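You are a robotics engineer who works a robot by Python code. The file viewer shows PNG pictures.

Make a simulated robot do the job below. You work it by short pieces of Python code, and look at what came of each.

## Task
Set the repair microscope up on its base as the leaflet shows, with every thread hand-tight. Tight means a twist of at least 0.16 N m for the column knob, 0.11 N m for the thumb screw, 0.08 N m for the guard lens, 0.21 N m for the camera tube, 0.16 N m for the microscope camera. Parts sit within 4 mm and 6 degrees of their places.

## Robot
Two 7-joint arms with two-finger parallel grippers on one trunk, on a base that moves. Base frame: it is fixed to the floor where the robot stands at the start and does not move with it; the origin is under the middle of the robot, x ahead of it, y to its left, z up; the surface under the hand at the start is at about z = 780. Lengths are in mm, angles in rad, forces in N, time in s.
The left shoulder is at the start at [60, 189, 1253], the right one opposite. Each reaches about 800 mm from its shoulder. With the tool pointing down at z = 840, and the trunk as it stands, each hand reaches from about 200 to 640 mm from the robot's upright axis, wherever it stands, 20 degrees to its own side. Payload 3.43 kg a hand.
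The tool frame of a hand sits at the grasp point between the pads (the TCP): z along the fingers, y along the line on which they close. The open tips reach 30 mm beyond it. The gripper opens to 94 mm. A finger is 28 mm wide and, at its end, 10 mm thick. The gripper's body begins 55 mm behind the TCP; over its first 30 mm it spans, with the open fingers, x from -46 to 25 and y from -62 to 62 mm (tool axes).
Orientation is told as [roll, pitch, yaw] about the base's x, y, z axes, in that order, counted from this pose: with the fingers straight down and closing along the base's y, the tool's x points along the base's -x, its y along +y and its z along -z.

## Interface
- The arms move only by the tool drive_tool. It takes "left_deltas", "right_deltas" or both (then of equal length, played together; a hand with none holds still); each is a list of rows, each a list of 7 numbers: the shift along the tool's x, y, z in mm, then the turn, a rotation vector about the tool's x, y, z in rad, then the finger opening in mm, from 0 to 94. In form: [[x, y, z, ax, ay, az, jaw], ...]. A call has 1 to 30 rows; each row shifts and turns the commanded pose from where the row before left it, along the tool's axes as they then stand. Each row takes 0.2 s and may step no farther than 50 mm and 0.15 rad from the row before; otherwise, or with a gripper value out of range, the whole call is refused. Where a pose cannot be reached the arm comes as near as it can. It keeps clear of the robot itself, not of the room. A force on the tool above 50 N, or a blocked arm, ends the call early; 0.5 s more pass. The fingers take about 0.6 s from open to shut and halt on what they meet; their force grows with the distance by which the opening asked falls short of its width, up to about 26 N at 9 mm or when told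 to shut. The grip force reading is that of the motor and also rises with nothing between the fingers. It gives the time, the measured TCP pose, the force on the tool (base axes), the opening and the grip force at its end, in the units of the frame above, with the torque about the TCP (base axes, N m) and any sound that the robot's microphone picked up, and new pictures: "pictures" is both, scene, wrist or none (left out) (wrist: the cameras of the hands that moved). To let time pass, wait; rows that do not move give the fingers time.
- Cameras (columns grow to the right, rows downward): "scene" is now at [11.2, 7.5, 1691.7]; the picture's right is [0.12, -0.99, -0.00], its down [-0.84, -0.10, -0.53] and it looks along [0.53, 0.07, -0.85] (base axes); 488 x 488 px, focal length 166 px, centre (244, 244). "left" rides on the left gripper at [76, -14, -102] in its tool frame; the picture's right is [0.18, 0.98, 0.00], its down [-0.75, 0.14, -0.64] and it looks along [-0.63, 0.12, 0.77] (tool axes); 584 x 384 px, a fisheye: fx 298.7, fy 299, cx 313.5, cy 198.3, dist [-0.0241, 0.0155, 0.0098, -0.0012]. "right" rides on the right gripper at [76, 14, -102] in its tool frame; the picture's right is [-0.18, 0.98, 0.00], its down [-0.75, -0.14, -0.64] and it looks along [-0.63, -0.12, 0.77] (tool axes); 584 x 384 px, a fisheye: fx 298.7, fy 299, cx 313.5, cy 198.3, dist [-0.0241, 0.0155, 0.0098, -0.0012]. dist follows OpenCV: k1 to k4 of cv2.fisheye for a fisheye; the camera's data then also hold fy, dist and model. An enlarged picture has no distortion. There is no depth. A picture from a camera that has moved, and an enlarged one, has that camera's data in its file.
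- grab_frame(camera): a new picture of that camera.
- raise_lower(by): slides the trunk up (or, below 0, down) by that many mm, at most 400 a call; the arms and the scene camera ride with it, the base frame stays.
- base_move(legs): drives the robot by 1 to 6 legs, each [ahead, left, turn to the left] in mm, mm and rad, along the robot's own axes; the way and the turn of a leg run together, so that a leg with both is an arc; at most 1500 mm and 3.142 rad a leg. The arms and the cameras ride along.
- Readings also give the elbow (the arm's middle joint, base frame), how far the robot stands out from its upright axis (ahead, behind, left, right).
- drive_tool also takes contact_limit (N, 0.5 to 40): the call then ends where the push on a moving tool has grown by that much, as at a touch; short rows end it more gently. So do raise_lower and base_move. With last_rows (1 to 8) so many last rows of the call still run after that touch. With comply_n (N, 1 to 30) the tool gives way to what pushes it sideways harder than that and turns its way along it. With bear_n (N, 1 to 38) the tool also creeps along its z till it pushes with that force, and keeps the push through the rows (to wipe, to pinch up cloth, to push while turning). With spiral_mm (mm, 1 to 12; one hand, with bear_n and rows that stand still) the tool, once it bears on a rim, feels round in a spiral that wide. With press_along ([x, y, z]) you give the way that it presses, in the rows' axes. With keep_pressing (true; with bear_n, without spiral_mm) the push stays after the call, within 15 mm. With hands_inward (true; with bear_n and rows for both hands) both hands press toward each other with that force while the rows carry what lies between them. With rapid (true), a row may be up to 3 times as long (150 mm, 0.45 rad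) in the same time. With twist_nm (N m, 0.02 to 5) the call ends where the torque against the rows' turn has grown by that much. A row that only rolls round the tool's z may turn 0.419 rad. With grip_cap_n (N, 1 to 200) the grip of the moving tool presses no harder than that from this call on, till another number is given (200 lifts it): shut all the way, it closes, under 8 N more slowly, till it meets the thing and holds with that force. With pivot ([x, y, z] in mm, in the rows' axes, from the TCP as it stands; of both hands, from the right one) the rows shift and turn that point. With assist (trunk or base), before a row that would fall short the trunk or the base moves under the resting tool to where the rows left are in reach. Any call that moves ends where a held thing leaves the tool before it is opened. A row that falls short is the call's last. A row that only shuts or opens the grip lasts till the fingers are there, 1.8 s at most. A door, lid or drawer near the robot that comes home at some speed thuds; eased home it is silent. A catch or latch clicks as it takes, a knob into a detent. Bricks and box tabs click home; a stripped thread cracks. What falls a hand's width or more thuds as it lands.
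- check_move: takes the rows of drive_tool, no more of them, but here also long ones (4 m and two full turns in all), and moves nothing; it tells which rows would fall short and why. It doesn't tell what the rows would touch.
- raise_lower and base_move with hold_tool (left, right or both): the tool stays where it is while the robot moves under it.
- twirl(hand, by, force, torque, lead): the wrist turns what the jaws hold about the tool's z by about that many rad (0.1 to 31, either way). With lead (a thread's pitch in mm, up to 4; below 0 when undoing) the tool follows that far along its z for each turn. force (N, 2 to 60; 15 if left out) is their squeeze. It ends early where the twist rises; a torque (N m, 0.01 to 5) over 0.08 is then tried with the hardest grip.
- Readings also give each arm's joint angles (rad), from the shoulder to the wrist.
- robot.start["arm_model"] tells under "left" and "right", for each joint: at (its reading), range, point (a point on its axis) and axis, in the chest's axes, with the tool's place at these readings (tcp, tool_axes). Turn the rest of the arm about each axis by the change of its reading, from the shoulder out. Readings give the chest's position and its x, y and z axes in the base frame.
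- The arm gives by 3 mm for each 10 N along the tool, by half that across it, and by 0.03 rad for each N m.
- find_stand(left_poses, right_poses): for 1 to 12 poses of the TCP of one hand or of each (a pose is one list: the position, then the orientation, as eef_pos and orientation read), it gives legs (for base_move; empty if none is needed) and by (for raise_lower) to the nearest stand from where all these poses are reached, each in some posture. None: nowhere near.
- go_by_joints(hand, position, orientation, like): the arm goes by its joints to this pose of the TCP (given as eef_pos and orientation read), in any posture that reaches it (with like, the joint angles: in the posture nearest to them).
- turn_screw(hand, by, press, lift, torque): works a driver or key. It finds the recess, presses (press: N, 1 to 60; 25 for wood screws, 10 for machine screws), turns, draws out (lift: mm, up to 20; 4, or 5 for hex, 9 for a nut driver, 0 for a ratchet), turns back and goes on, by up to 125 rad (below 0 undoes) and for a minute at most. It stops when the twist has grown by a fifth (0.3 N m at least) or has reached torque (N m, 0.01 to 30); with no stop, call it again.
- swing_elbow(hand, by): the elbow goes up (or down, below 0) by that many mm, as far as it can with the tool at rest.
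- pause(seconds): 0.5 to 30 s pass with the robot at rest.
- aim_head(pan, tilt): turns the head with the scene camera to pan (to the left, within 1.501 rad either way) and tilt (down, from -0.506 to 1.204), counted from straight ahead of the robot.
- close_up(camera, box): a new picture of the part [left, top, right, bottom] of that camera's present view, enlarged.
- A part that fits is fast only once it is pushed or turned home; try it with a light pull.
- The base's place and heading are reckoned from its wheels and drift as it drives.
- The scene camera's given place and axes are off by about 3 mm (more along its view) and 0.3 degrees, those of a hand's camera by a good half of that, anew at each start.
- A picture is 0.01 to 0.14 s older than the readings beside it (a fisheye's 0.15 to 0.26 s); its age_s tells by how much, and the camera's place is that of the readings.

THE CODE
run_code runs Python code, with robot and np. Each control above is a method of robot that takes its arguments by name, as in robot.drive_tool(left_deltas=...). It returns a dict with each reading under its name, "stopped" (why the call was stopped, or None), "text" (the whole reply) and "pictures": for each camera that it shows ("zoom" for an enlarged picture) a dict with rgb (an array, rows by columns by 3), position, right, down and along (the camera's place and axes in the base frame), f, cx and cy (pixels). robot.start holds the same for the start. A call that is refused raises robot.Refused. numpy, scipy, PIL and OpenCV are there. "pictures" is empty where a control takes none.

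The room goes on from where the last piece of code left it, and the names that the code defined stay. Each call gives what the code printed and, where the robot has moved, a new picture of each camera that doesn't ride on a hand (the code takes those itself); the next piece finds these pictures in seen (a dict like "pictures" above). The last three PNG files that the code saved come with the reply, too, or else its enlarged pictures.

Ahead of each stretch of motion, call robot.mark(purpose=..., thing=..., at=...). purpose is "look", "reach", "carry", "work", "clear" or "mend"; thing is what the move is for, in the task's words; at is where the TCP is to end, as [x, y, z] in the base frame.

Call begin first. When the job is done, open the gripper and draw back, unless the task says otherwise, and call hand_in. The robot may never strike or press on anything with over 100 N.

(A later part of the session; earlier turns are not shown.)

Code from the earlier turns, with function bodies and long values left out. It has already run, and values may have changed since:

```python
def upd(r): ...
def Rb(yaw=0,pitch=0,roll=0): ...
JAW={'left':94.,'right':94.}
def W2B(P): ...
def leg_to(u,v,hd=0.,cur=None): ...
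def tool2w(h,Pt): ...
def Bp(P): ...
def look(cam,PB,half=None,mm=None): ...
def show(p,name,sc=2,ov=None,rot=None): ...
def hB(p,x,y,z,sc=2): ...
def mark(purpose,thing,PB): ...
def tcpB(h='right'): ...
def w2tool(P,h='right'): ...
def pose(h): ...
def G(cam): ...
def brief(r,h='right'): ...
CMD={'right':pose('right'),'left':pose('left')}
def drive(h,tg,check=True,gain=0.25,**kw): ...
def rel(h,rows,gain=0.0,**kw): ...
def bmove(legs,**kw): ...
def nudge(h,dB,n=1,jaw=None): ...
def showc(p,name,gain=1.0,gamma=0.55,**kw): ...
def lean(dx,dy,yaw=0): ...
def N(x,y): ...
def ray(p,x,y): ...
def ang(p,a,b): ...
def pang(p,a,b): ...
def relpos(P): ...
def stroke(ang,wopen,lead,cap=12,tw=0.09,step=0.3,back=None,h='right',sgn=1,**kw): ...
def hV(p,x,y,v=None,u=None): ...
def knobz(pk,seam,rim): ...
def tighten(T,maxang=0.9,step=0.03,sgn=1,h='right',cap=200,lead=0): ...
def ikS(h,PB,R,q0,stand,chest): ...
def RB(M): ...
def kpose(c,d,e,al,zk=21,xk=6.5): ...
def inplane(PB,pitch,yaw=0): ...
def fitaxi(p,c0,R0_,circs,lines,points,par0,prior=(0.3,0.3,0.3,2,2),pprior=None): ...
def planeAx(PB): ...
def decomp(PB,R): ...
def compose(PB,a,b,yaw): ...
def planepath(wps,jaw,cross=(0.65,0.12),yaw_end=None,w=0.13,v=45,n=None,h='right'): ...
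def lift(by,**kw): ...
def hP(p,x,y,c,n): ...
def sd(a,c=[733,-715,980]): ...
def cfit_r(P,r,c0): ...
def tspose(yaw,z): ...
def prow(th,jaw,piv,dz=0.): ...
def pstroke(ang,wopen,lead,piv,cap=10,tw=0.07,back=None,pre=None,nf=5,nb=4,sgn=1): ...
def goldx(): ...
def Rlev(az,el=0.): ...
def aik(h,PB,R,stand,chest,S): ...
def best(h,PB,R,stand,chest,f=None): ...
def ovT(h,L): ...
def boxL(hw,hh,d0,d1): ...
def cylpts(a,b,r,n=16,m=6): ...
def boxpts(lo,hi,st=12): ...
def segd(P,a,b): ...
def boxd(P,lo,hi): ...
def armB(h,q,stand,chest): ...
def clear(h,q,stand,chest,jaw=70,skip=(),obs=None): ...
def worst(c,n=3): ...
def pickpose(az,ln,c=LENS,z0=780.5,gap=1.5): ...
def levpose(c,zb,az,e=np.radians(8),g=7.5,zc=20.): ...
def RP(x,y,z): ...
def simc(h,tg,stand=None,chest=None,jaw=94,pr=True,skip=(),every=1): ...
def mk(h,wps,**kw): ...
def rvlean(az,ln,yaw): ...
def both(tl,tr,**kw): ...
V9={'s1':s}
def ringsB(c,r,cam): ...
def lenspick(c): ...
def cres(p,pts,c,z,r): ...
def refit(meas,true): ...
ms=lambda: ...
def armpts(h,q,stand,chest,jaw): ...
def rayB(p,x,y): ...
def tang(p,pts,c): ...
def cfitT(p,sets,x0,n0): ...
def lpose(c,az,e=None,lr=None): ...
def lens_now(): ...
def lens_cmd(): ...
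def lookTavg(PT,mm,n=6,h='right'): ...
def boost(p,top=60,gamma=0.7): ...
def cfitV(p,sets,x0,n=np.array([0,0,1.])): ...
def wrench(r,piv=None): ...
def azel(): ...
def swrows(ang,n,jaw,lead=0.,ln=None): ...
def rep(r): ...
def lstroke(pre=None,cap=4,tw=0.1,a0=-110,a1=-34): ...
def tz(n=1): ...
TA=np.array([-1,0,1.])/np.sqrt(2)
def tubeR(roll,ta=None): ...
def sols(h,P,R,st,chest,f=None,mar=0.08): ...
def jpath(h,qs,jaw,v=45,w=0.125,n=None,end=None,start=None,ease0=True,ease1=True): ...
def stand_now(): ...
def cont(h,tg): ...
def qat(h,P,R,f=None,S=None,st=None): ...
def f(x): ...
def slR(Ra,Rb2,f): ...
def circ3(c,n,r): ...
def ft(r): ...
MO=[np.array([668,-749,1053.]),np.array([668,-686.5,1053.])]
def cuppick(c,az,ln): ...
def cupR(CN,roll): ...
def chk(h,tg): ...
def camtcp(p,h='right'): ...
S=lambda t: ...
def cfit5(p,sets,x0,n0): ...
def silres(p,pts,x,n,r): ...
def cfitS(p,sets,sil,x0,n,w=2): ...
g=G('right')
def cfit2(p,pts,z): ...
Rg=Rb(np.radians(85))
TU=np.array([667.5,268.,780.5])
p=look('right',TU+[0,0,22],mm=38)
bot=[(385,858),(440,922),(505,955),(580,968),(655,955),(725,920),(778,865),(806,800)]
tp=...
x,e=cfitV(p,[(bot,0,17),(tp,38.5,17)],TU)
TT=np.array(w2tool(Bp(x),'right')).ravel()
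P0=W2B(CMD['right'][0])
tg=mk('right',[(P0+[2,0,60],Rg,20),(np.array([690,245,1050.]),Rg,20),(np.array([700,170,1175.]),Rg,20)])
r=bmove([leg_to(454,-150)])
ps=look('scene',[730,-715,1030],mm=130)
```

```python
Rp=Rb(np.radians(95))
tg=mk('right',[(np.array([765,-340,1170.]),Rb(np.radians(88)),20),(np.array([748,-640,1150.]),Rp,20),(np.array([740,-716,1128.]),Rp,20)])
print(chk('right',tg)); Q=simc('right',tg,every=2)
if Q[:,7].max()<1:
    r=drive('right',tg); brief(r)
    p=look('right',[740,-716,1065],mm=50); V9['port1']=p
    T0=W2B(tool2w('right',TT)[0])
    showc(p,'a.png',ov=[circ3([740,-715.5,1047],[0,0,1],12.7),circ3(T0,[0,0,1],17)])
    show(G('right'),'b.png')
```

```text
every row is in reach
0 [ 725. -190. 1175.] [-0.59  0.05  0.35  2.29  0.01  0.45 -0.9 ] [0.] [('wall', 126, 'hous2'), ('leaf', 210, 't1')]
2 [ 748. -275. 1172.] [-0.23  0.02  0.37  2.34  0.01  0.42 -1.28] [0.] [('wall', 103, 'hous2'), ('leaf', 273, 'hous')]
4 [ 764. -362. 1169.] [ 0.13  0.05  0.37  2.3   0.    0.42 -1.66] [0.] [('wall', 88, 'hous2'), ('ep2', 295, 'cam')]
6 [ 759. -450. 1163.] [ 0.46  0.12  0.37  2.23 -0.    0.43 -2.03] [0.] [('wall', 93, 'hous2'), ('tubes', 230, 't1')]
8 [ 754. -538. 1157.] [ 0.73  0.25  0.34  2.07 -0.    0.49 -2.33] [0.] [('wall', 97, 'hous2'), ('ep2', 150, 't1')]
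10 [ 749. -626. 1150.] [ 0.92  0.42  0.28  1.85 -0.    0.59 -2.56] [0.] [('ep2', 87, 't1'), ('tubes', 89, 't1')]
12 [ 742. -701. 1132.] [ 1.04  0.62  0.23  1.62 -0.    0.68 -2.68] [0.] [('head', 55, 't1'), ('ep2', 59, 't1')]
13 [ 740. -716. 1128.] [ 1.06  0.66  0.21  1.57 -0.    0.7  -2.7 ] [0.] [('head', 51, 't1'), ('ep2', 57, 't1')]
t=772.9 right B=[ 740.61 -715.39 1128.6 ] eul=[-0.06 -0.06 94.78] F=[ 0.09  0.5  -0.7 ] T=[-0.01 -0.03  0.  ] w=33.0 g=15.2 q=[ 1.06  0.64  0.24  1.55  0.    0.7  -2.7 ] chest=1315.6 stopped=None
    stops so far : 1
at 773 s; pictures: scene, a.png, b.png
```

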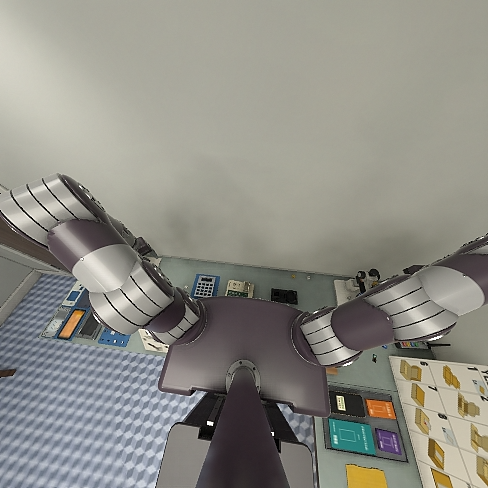

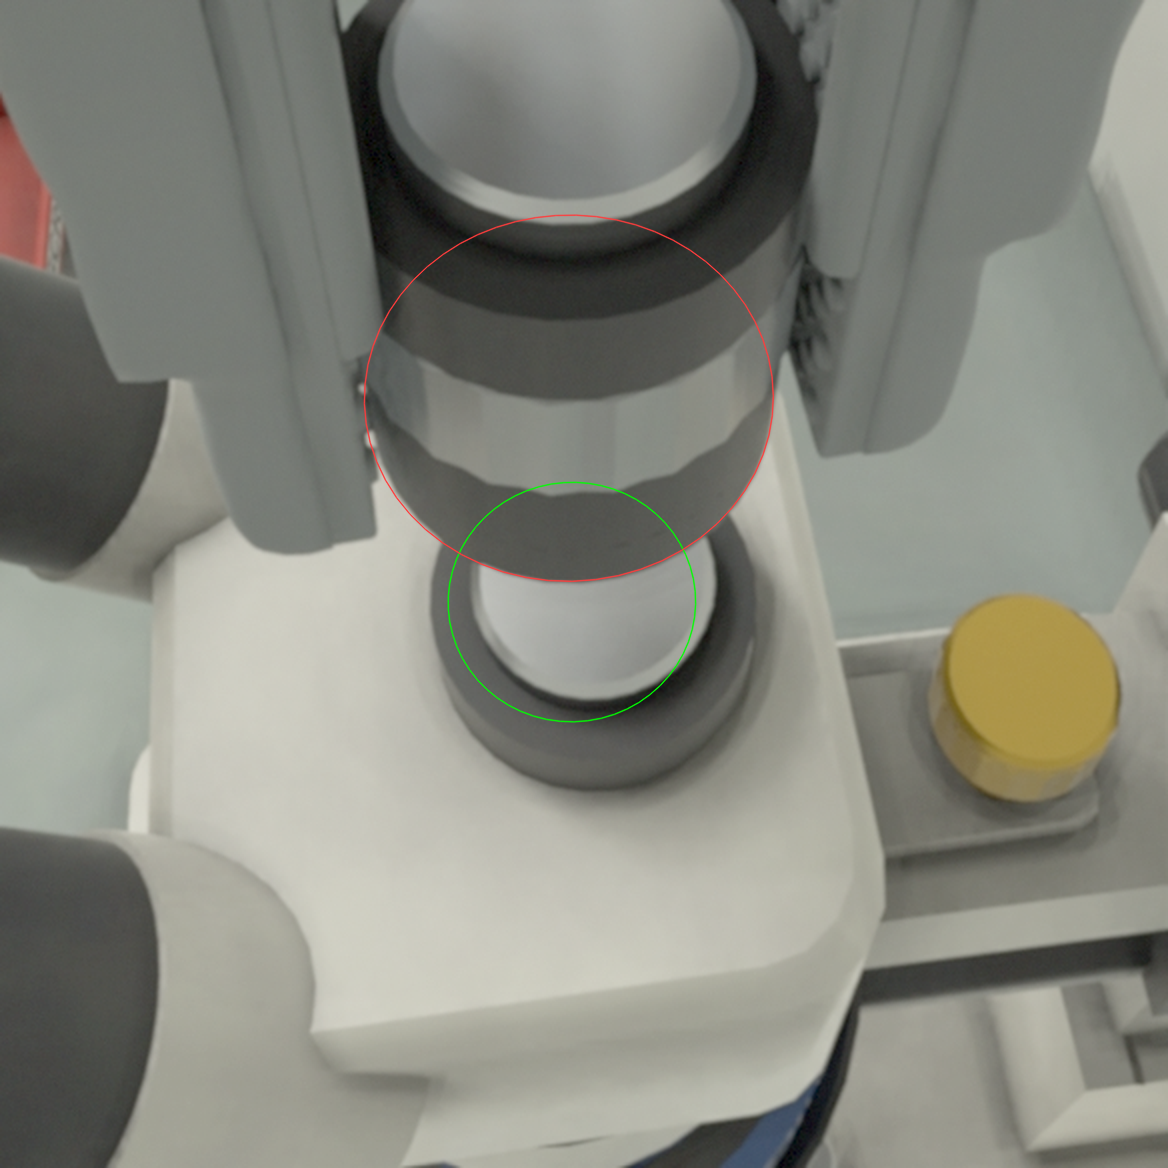

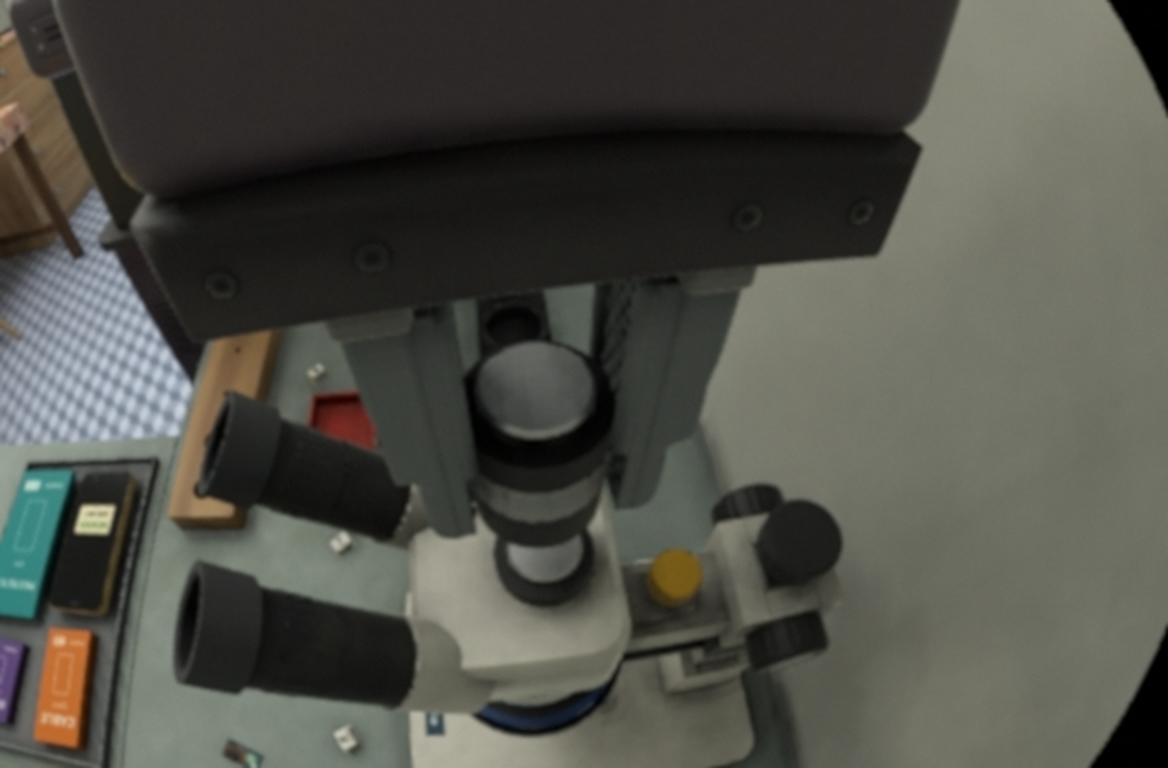

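```python
p=look('right',[742,-714,1050],mm=24); V9['port2']=p; showc(p,'a.png',gamma=0.6)
```

```text
at 773 s; pictures: a.png
```

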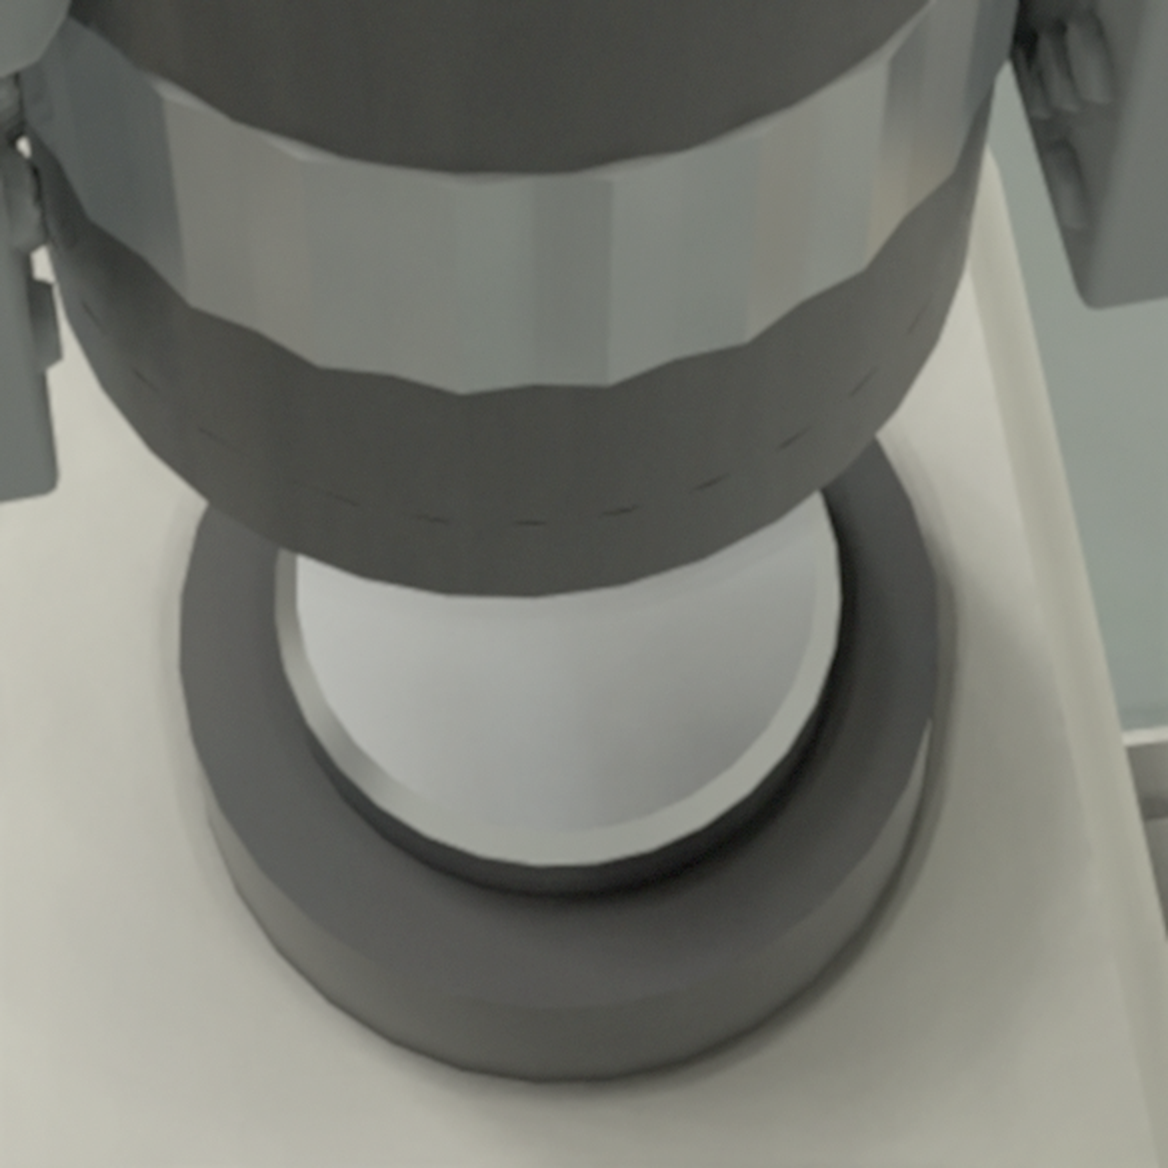

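```python
spg=[(277,552),(275,600),(282,672),(312,738),(362,795),(425,838),(500,862),(575,866),(645,852),(715,820),(775,768),(818,700),(839,630),(840,565),(822,492)]
bos=[(208,505),(188,565),(180,665),(197,745),(255,875),(330,945),(440,993),(560,1008),(690,978),(810,905),(895,800),(930,715),(938,620),(918,515),(878,437)]
tb=[(62,290),(98,382),(150,452),(208,500),(290,552),(365,578),(450,595),(535,597),(620,585),(705,558),(780,522),(822,488),(876,435),(925,365),(955,300)]
for hs in (2.8,3.3):
    xb,e=cfitV(p,[(spg,hs,12.7),(bos,0,17)],[742,-713,1043]); print(hs,xb,e)
print('spg only',cfitV(p,[(spg,3,12.7)],xb),'bos only',cfitV(p,[(bos,0,17)],xb))
xt,e=cfitV(p,[(tb,0,17)],T0); print(xt,e,T0)
print(cfit2(p,spg,1046),cfit2(p,bos,1043))
pp1=V9['port1']; print('thumb',hB(pp1,1028,680,1004))
```

```text
2.8 [ 742.3  -714.06 1044.82] 0.6114831649196713
3.3 [ 742.3  -714.08 1044.61] 0.5432812651980984
spg only (array([ 742.35, -713.39, 1043.54]), np.float64(0.13944848222151776)) bos only (array([ 742.29, -714.4 , 1044.89]), np.float64(0.3633215201262415))
[ 740.23 -715.35 1089.82] 0.09855321106717602 [ 739.88 -716.47 1093.03]
(array([ 742.38, -713.16]), np.float64(12.737115007510276)) (array([ 742.38, -713.62]), np.float64(17.16995217801941))
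thumb [ 796.36 -713.75 1004.  ]
at 773 s; pictures: none, as the robot has not moved
```

```python
TT=np.array([0.5,0.4,36.3])
Pc=W2B(CMD['right'][0]); Rc1=CMD['right'][1]
Pn=Pc+np.array([2.3,2.6,-41.0])
tg=mk('right',[(Pn,Rp,20)],v=16)
r=drive('right',tg,gain=0); brief(r)
p=look('right',[742,-714,1047],mm=24); V9['port3']=p; showc(p,'a.png',gamma=0.6)
```

```text
t=774.3 right B=[ 740.32 -714.2  1086.2 ] eul=[-0.29 -0.11 94.83] F=[-3.11 -2.22  2.  ] T=[ 0.04 -0.07  0.04] w=33.2 g=15.0 q=[ 1.06  0.71  0.28  1.53  0.01  0.61 -2.71] chest=1316.3 stopped=None
    stops so far : 1
at 774 s; pictures: scene, a.png
```

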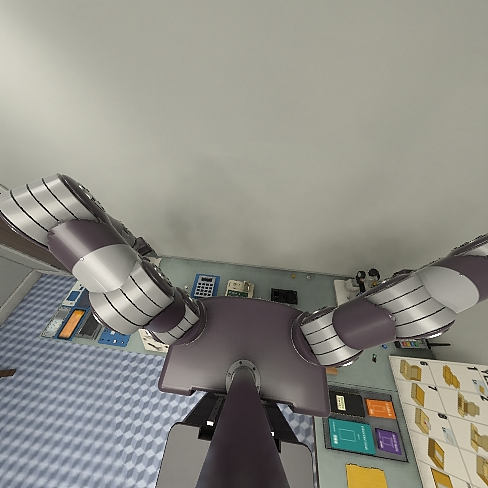

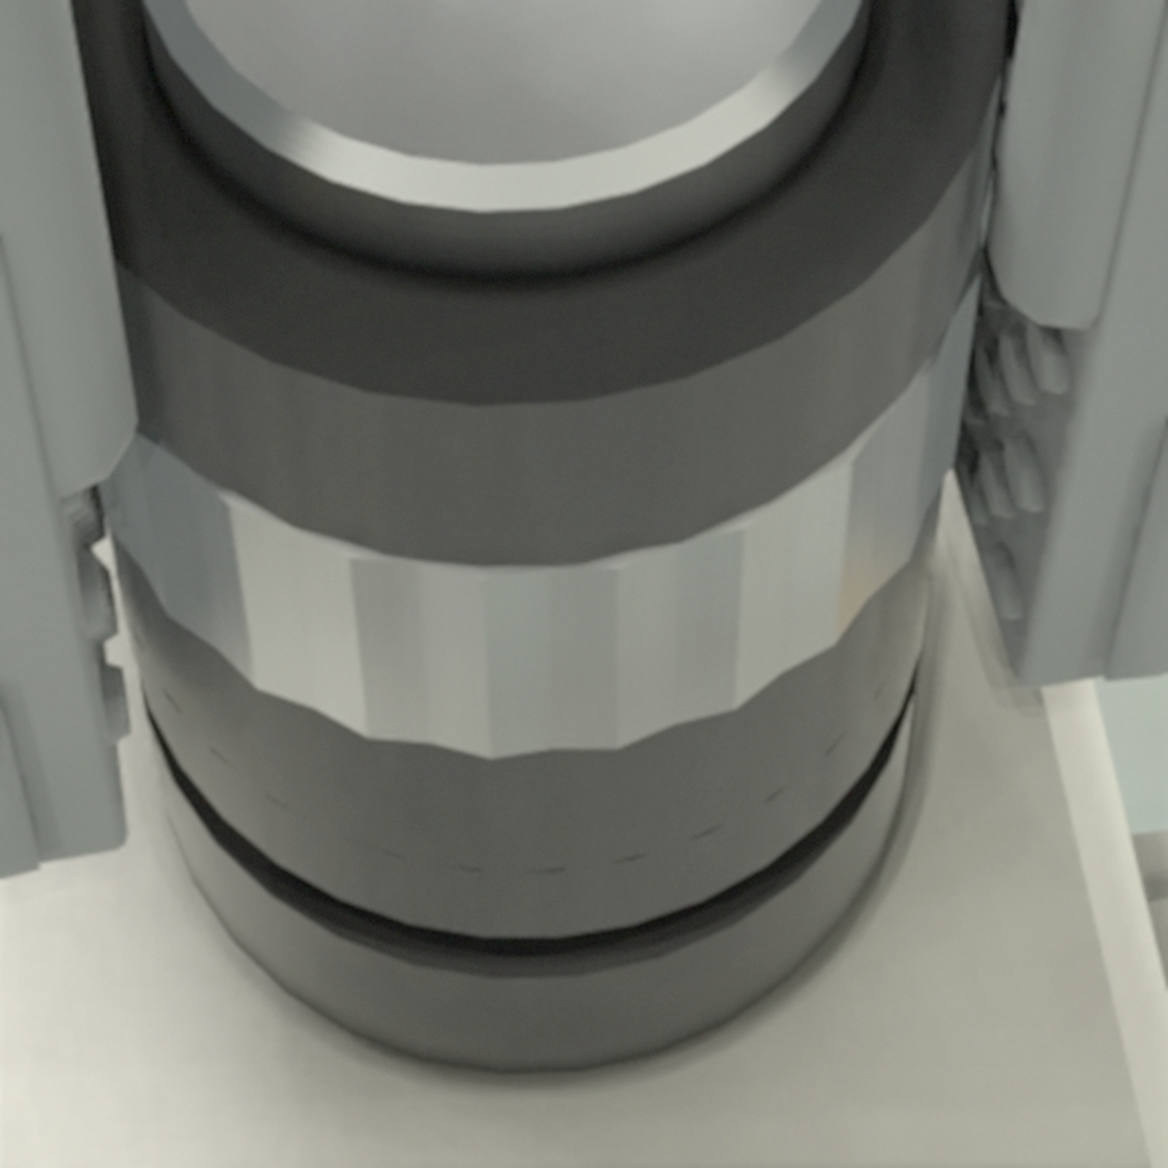

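```python
mark('work','camera tube',tcpB()-[0,0,3])
rows=nudge('right',[-0.45,-0.33,0])+[[0,0,0.8*0.34/6.283,0,0,0.34,20]]*8
r=rel('right',rows,bear_n=3.5,twist_nm=0.1)
print(ft(r))
p=look('right',[742,-714,1047],mm=24); showc(p,'a.png',gamma=0.6)
```

```text
t=776.6 right B=[ 742.4 -714.9 1086. ] eul=[  0.34   0.06 -60.72] F=[-2.96 -1.    2.1 ] T=[ 0.13 -0.22  0.04] w=32.8 g=15.4 q=[1.06 0.7  0.31 1.51 0.01 0.62 0.01] chest=1316.2 stopped=None
    stops so far : 1
[ 0.6 -3.1 -2.1]
at 777 s; pictures: scene, a.png
```

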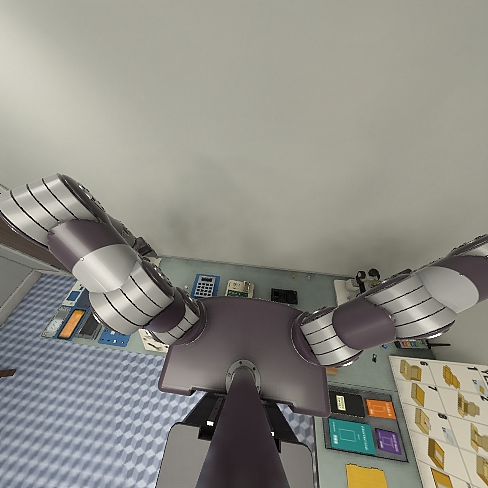

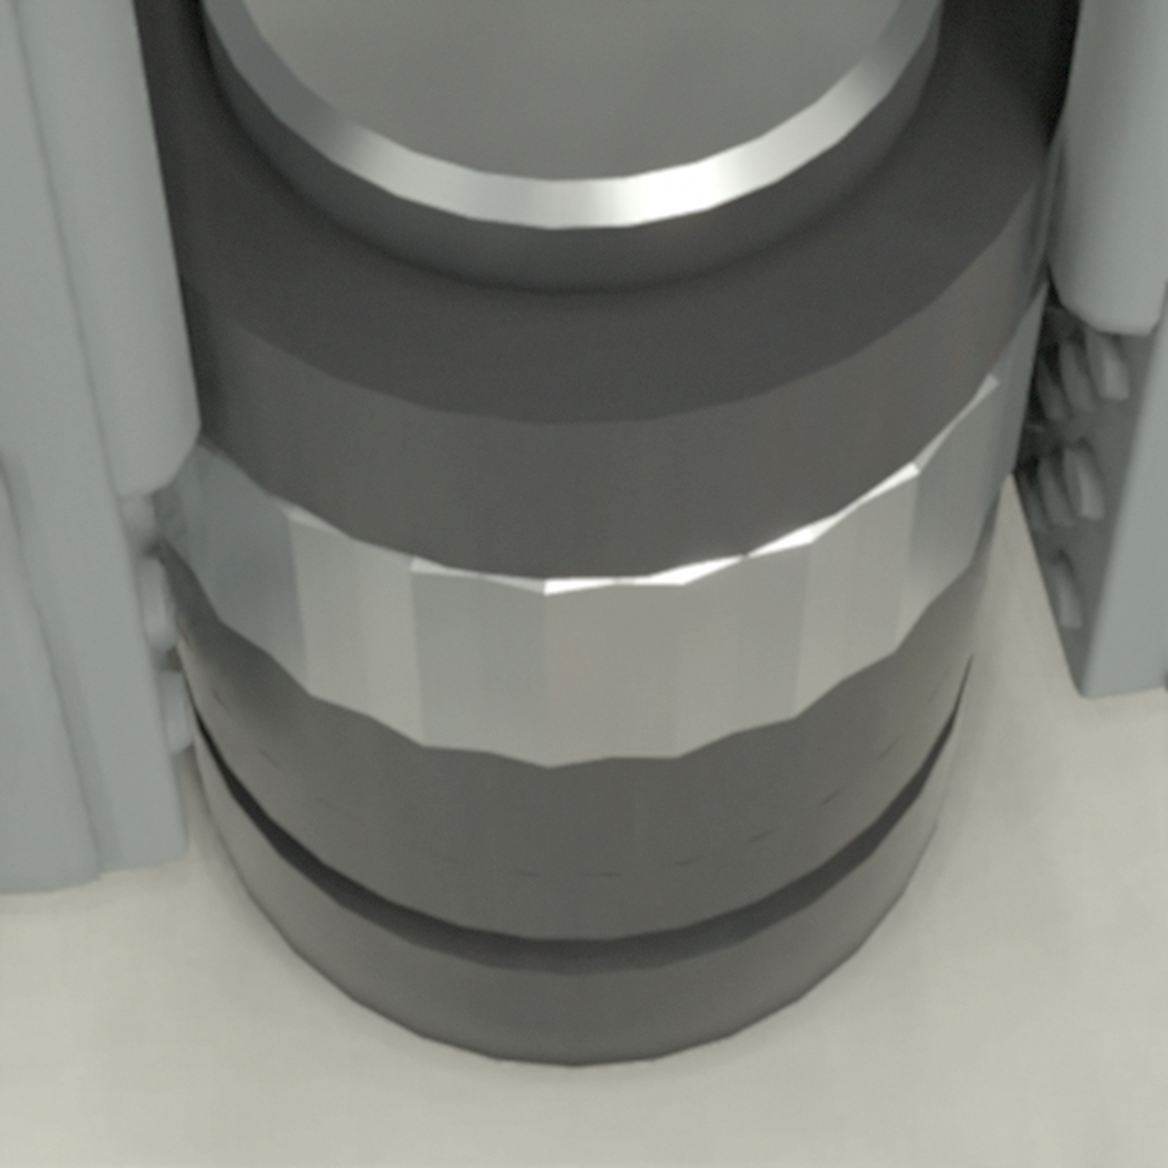

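```python
def relief(r,kf=0.12,kt=0.025,jaw=0,mx=1.0):
    "one row that gives way to the measured side force and bending torque"
    R=pose('right')[1]; F=R.T@np.array(r['right_contact_force']); T=R.T@np.array(r['right_ft_torque'])
    d=np.clip(kf*F,-mx,mx); w=np.clip(kt*T,-0.012,0.012)
    return [float(d[0]),float(d[1]),0,float(w[0]),float(w[1]),0,jaw]
rows=[relief(r,jaw=20)]+[[0,0,0.8*0.335/6.283,0,0,0.335,20]]*8
r=rel('right',rows,bear_n=2.5,twist_nm=0.1)
p=look('right',[742,-714,1047],mm=24); showc(p,'a.png',gamma=0.6)
```

```text
t=779.0 right B=[ 741.07 -715.57 1085.4 ] eul=[ -0.34   0.17 145.48] F=[-1.23 -1.78  0.9 ] T=[-0.03 -0.01  0.06] w=32.8 g=14.8 q=[1.06 0.69 0.33 1.5  0.01 0.61 2.69] chest=1316.2 stopped=None
    stops so far : 1
at 779 s; pictures: scene, a.png
```

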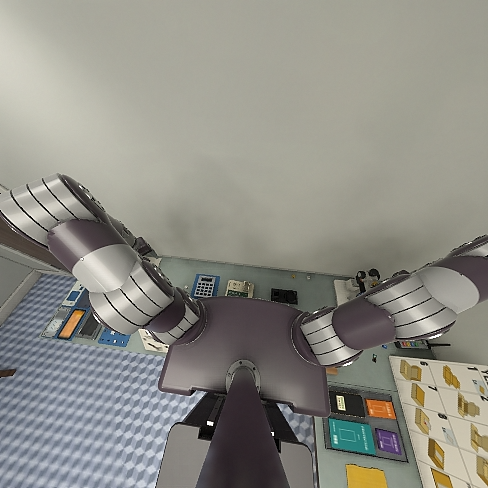

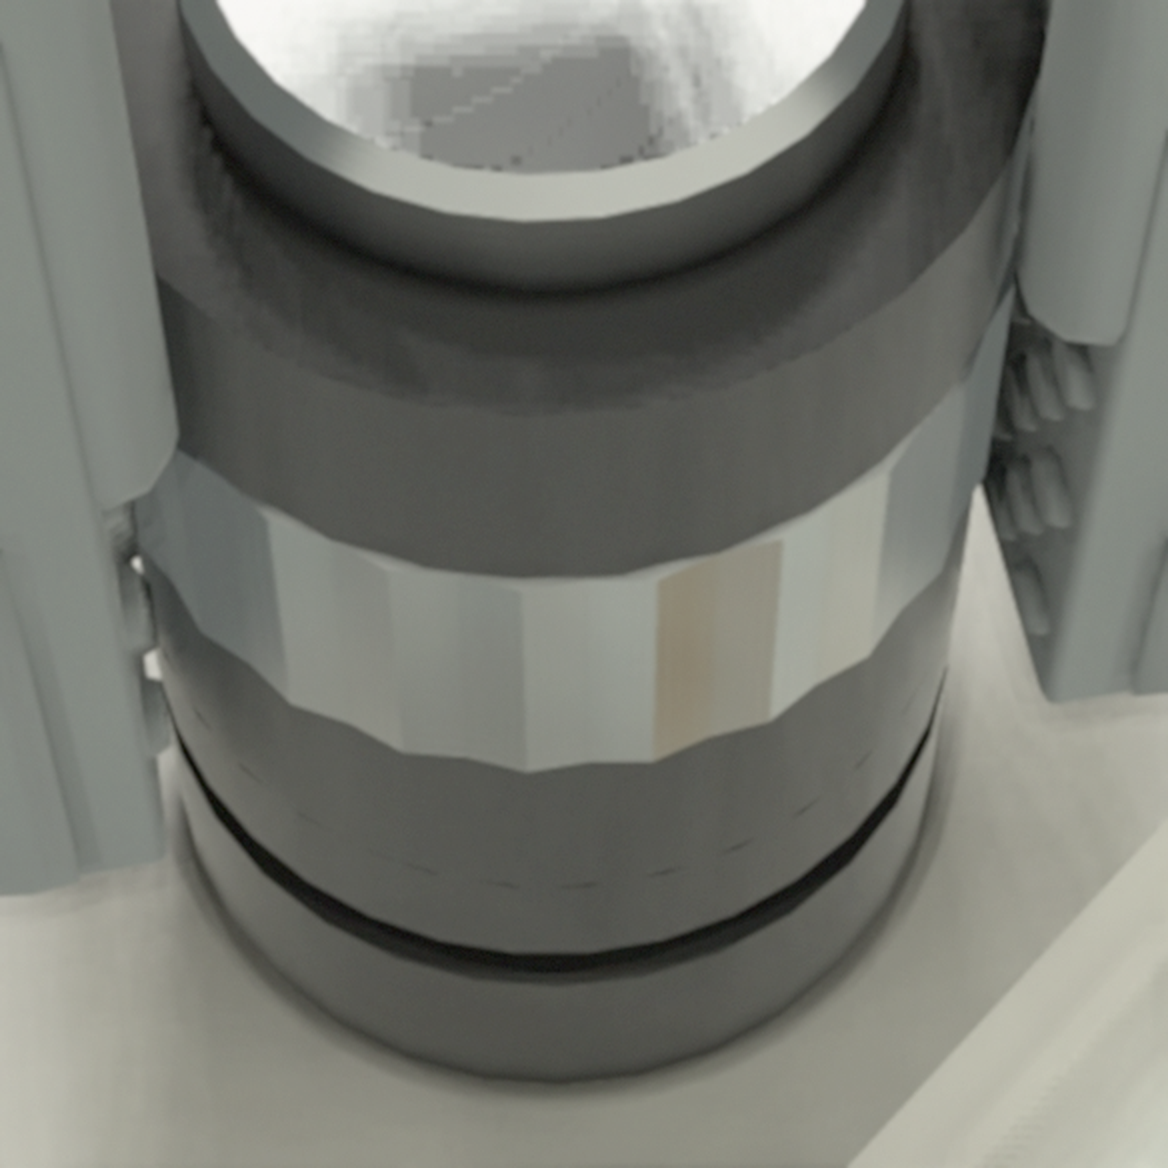

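```python
def vstroke(r,ang=5.4,back=5.4,wopen=44,cap=10,tw=0.09,step=0.34,lead=0.8,rl=True):
    nb=int(np.ceil(back/0.415)); r0=relief(r,kf=0.1,kt=0.015,jaw=wopen) if rl else [0,0,0,0,0,0,wopen]
    rb=[[0,0,0,0,0,-back/nb,wopen] for _ in range(nb)]; rb[0]=rb[0]
    upd(robot.drive_tool(right_deltas=[[0,0,0,0,0,0,wopen]]+[list(np.array(r0[:5]+[0,0])+np.array(rb[0]))]+rb[1:]+[[0,0,0,0,0,0,0]],grip_cap_n=cap))
    n=int(np.ceil(ang/step))
    r=upd(robot.drive_tool(right_deltas=[[0,0,lead*ang/n/(2*np.pi),0,0,ang/n,0]]*n,twist_nm=tw,grip_cap_n=cap)); JAW['right']=0; CMD['right']=pose('right'); brief(r); return r
r=vstroke(r)
if not r['stopped']: r=vstroke(r)
p=look('right',[742,-714,1047],mm=24); showc(p,'a.png',gamma=0.6)
```

```text
t=787.2 right B=[ 740.23 -714.7  1085.3 ] eul=[ -0.4    0.52 145.25] F=[-2.17 -0.34 -0.4 ] T=[-0.02 -0.03  0.01] w=33.3 g=9.1 q=[1.06 0.66 0.4  1.46 0.02 0.62 2.69] chest=1316.1 stopped=None
    stops so far : 1
t=795.3 right B=[ 741.49 -714.77 1085.6 ] eul=[ -0.52   0.06 145.43] F=[-2.07  1.02 -0.6 ] T=[ 0.06 -0.01  0.02] w=33.7 g=9.7 q=[1.06 0.67 0.4  1.45 0.02 0.63 2.68] chest=1319.6 stopped=None
    stops so far : 1
at 795 s; pictures: scene, a.png
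```

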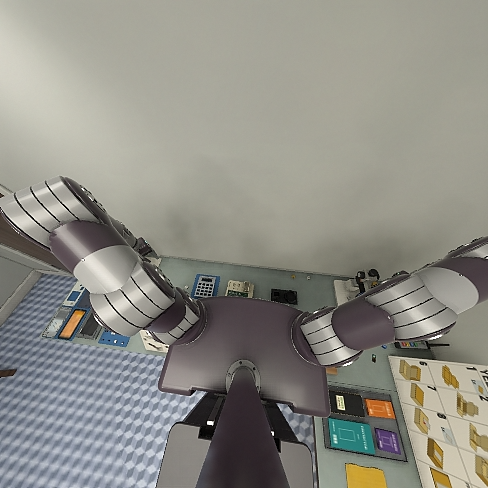

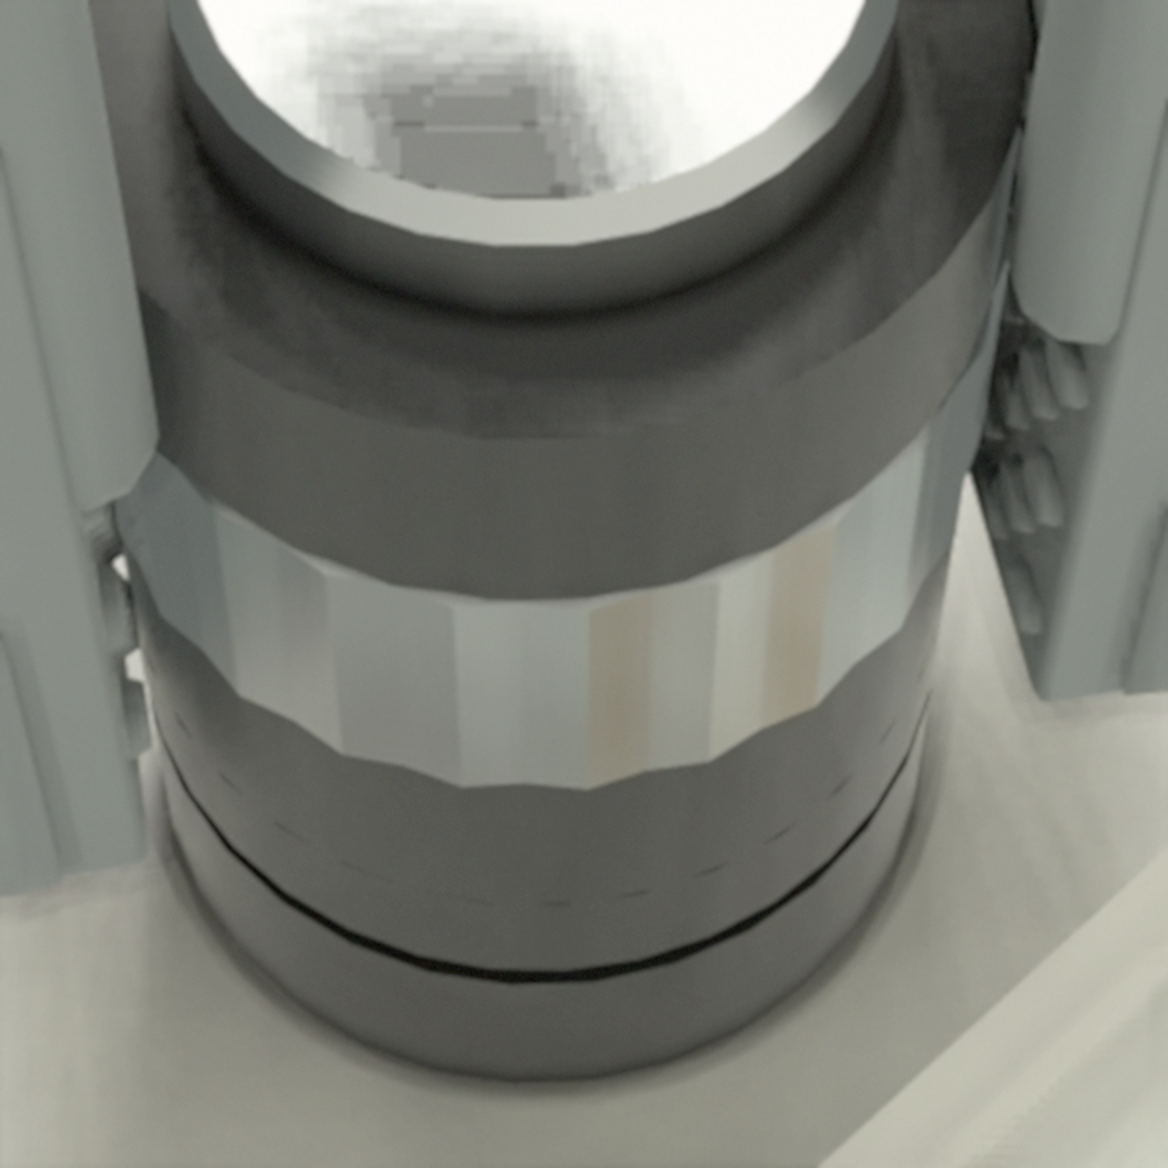

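```python
r=vstroke(r,cap=7,tw=0.08,step=0.32)
p=look('right',[742,-714,1047],mm=24); showc(p,'a.png',gamma=0.6)
if not r['stopped']:
    r=vstroke(r,cap=6,tw=0.08,step=0.25)
    p=look('right',[742,-714,1047],mm=24); showc(p,'b.png',gamma=0.6)
```

```text
t=803.9 right B=[ 741.51 -714.45 1085.2 ] eul=[ -0.34   0.06 145.43] F=[-0.84 -1.07 -0.5 ] T=[0.01 0.06 0.05] w=33.5 g=6.8 q=[1.06 0.65 0.44 1.42 0.01 0.63 2.69] chest=1319.6 stopped=None
    stops so far : 1
t=812.1 right B=[ 741.59 -714.8  1085.4 ] eul=[  0.74   0.46 -92.52] F=[ 1.24 -1.23 -0.1 ] T=[-0.02 -0.13 -0.11] w=33.3 g=6.4 q=[1.06 0.64 0.47 1.41 0.03 0.63 0.55] chest=1319.3 stopped=stopped in row 15 (right hand): the torque grew by the amount asked; the commanded pose is now the measured one
    stops so far : 1
at 812 s; pictures: scene, a.png, b.png
```

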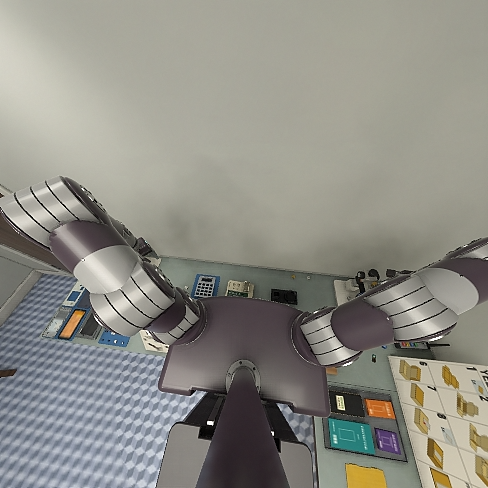

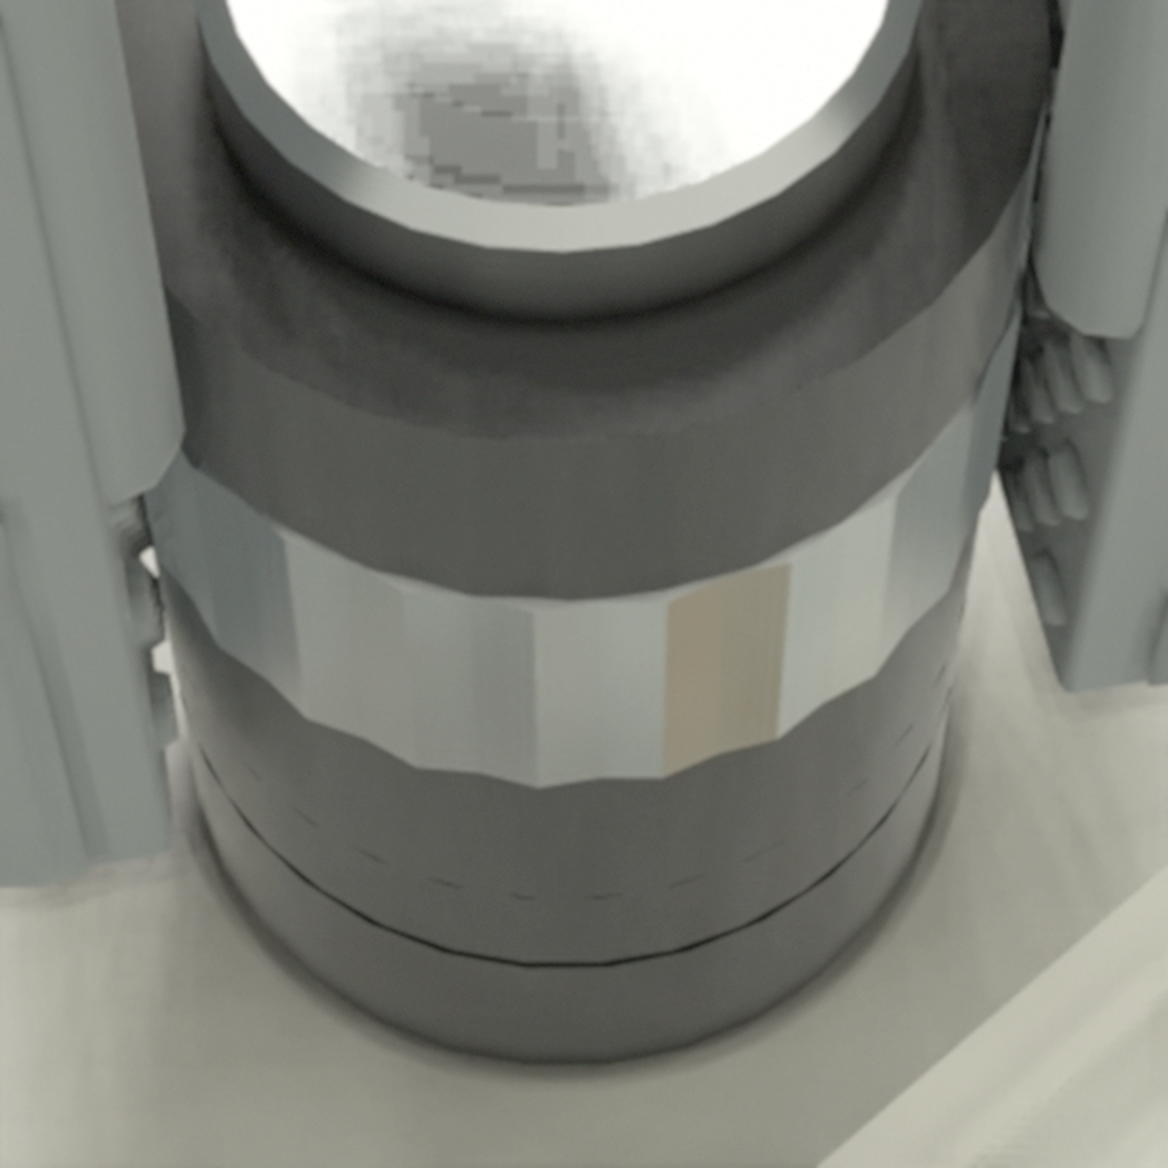

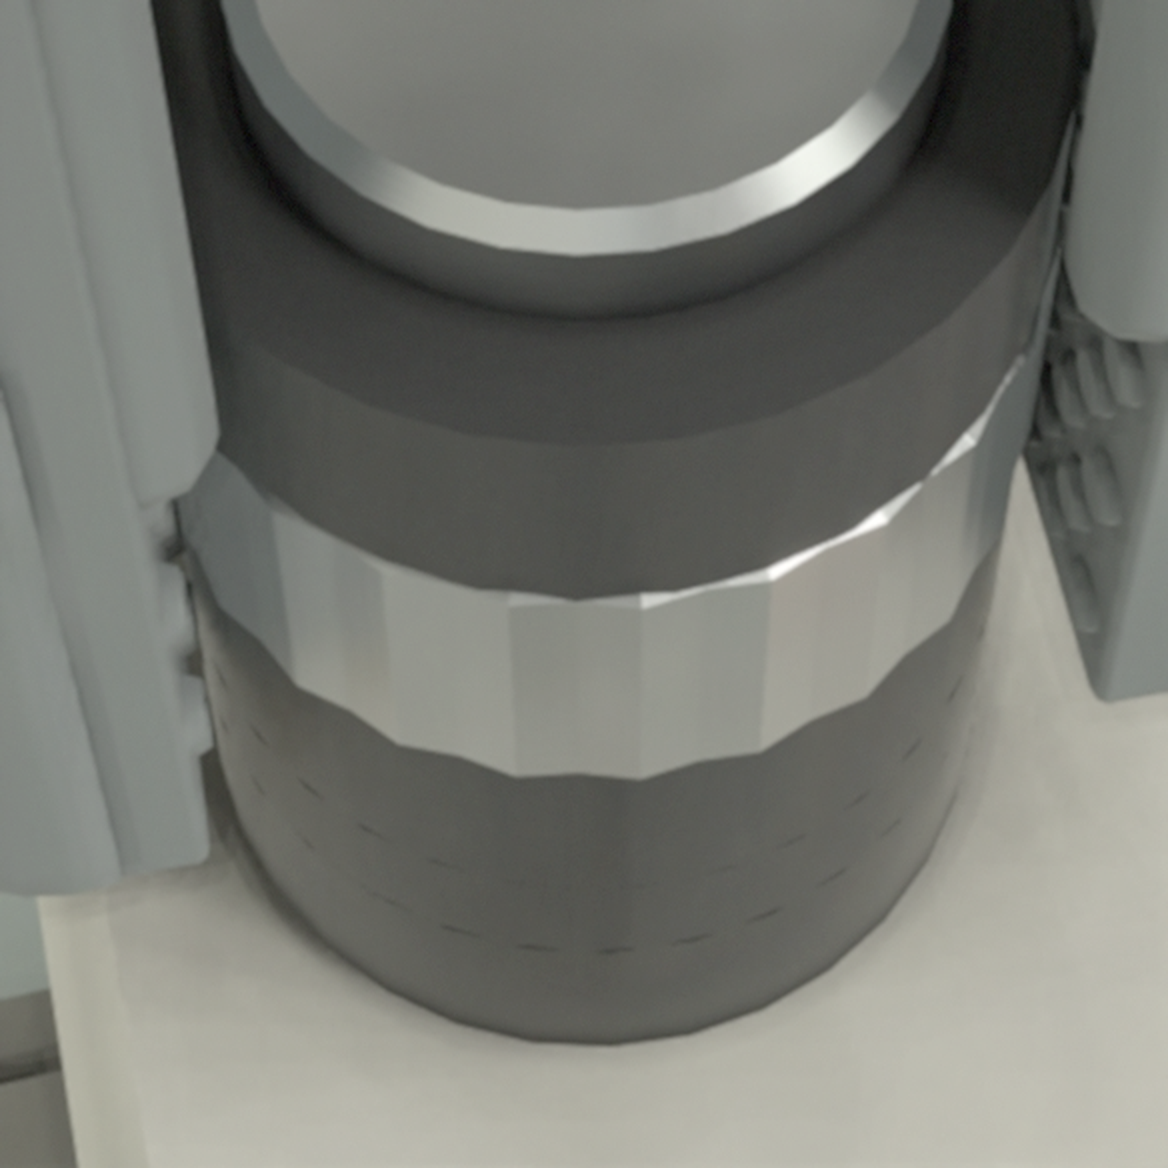

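```python
def tz(r): return round(float(r['right_ft_torque'][2]),3)
def held(n=3):
    L=[]
    for i in range(n): 
        r=upd(robot.pause(seconds=0.5)); L.append(tz(r))
    return L
r=rel('right',[[0,0,0,0,0,0,0],[0,0,0,0,0,0,0]],grip_cap_n=26); t0=tz(r)
r=tighten(0.24,maxang=0.6,step=0.025,cap=26); print(tz(r))
```

```text
t=812.6 right B=[ 741.43 -714.64 1085.4 ] eul=[  0.74   0.46 -92.64] F=[ 1.06 -0.3  -0.3 ] T=[-0.04 -0.03 -0.03] w=33.0 g=25.0 q=[1.06 0.63 0.47 1.41 0.03 0.63 0.54] chest=1319.3 stopped=None
    left_mean force : [-0.09, -0.25, 0.12]
    right_mean force : [0.81, -0.15, 0.03]
    stops so far : 1
t=814.2 right B=[ 741.34 -714.6  1085.4 ] eul=[  0.74   0.4  -96.82] F=[ 0.88 -0.77 -0.6 ] T=[-0.03 -0.06  0.02] w=33.0 g=24.9 q=[1.06 0.63 0.47 1.41 0.03 0.63 0.62] chest=1319.3 stopped=stopped in row 4 (right hand): the torque grew by the amount asked; the commanded pose is now the measured one
    stops so far : 1
0.02
at 814 s; pictures: scene
```

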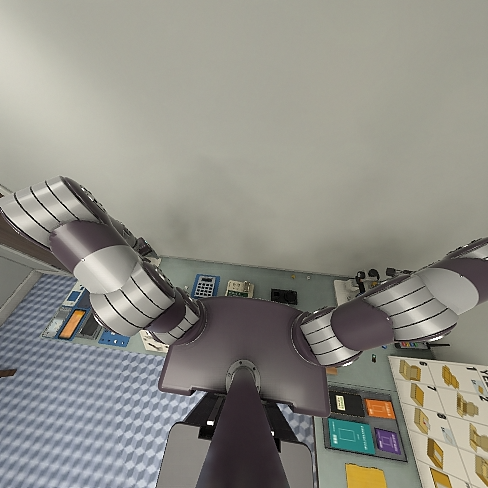

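```python
for i in range(5):
    r=upd(robot.drive_tool(right_deltas=[[0,0,0,0,0,0.016,0],[0,0,0,0,0,0,0]],grip_cap_n=26))
    L=[tz(r)]+held(1); print(i,L,r['right_joint angles'][6],r.get('heard'))
    if np.mean(L)>0.265: break
CMD['right']=pose('right')
```

```text
0 [0.22, 0.21] 0.62 None
1 [0.28, 0.27] 0.639 None
at 817 s; pictures: scene
```

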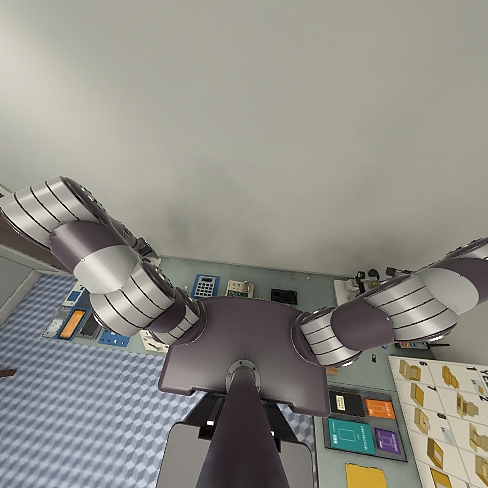

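```python
gl_=G('left'); show(gl_,'a.png')
pl=look('left',[608,392,805],mm=70); V9['cam3']=pl; showc(pl,'b.png',gamma=0.8)
print(W2B(pl['position']),W2B(g['position']))
```

```text
[ 670.59  226.27 1244.04] [ 650.65  183.62 1272.98]
at 817 s; pictures: a.png, b.png
```

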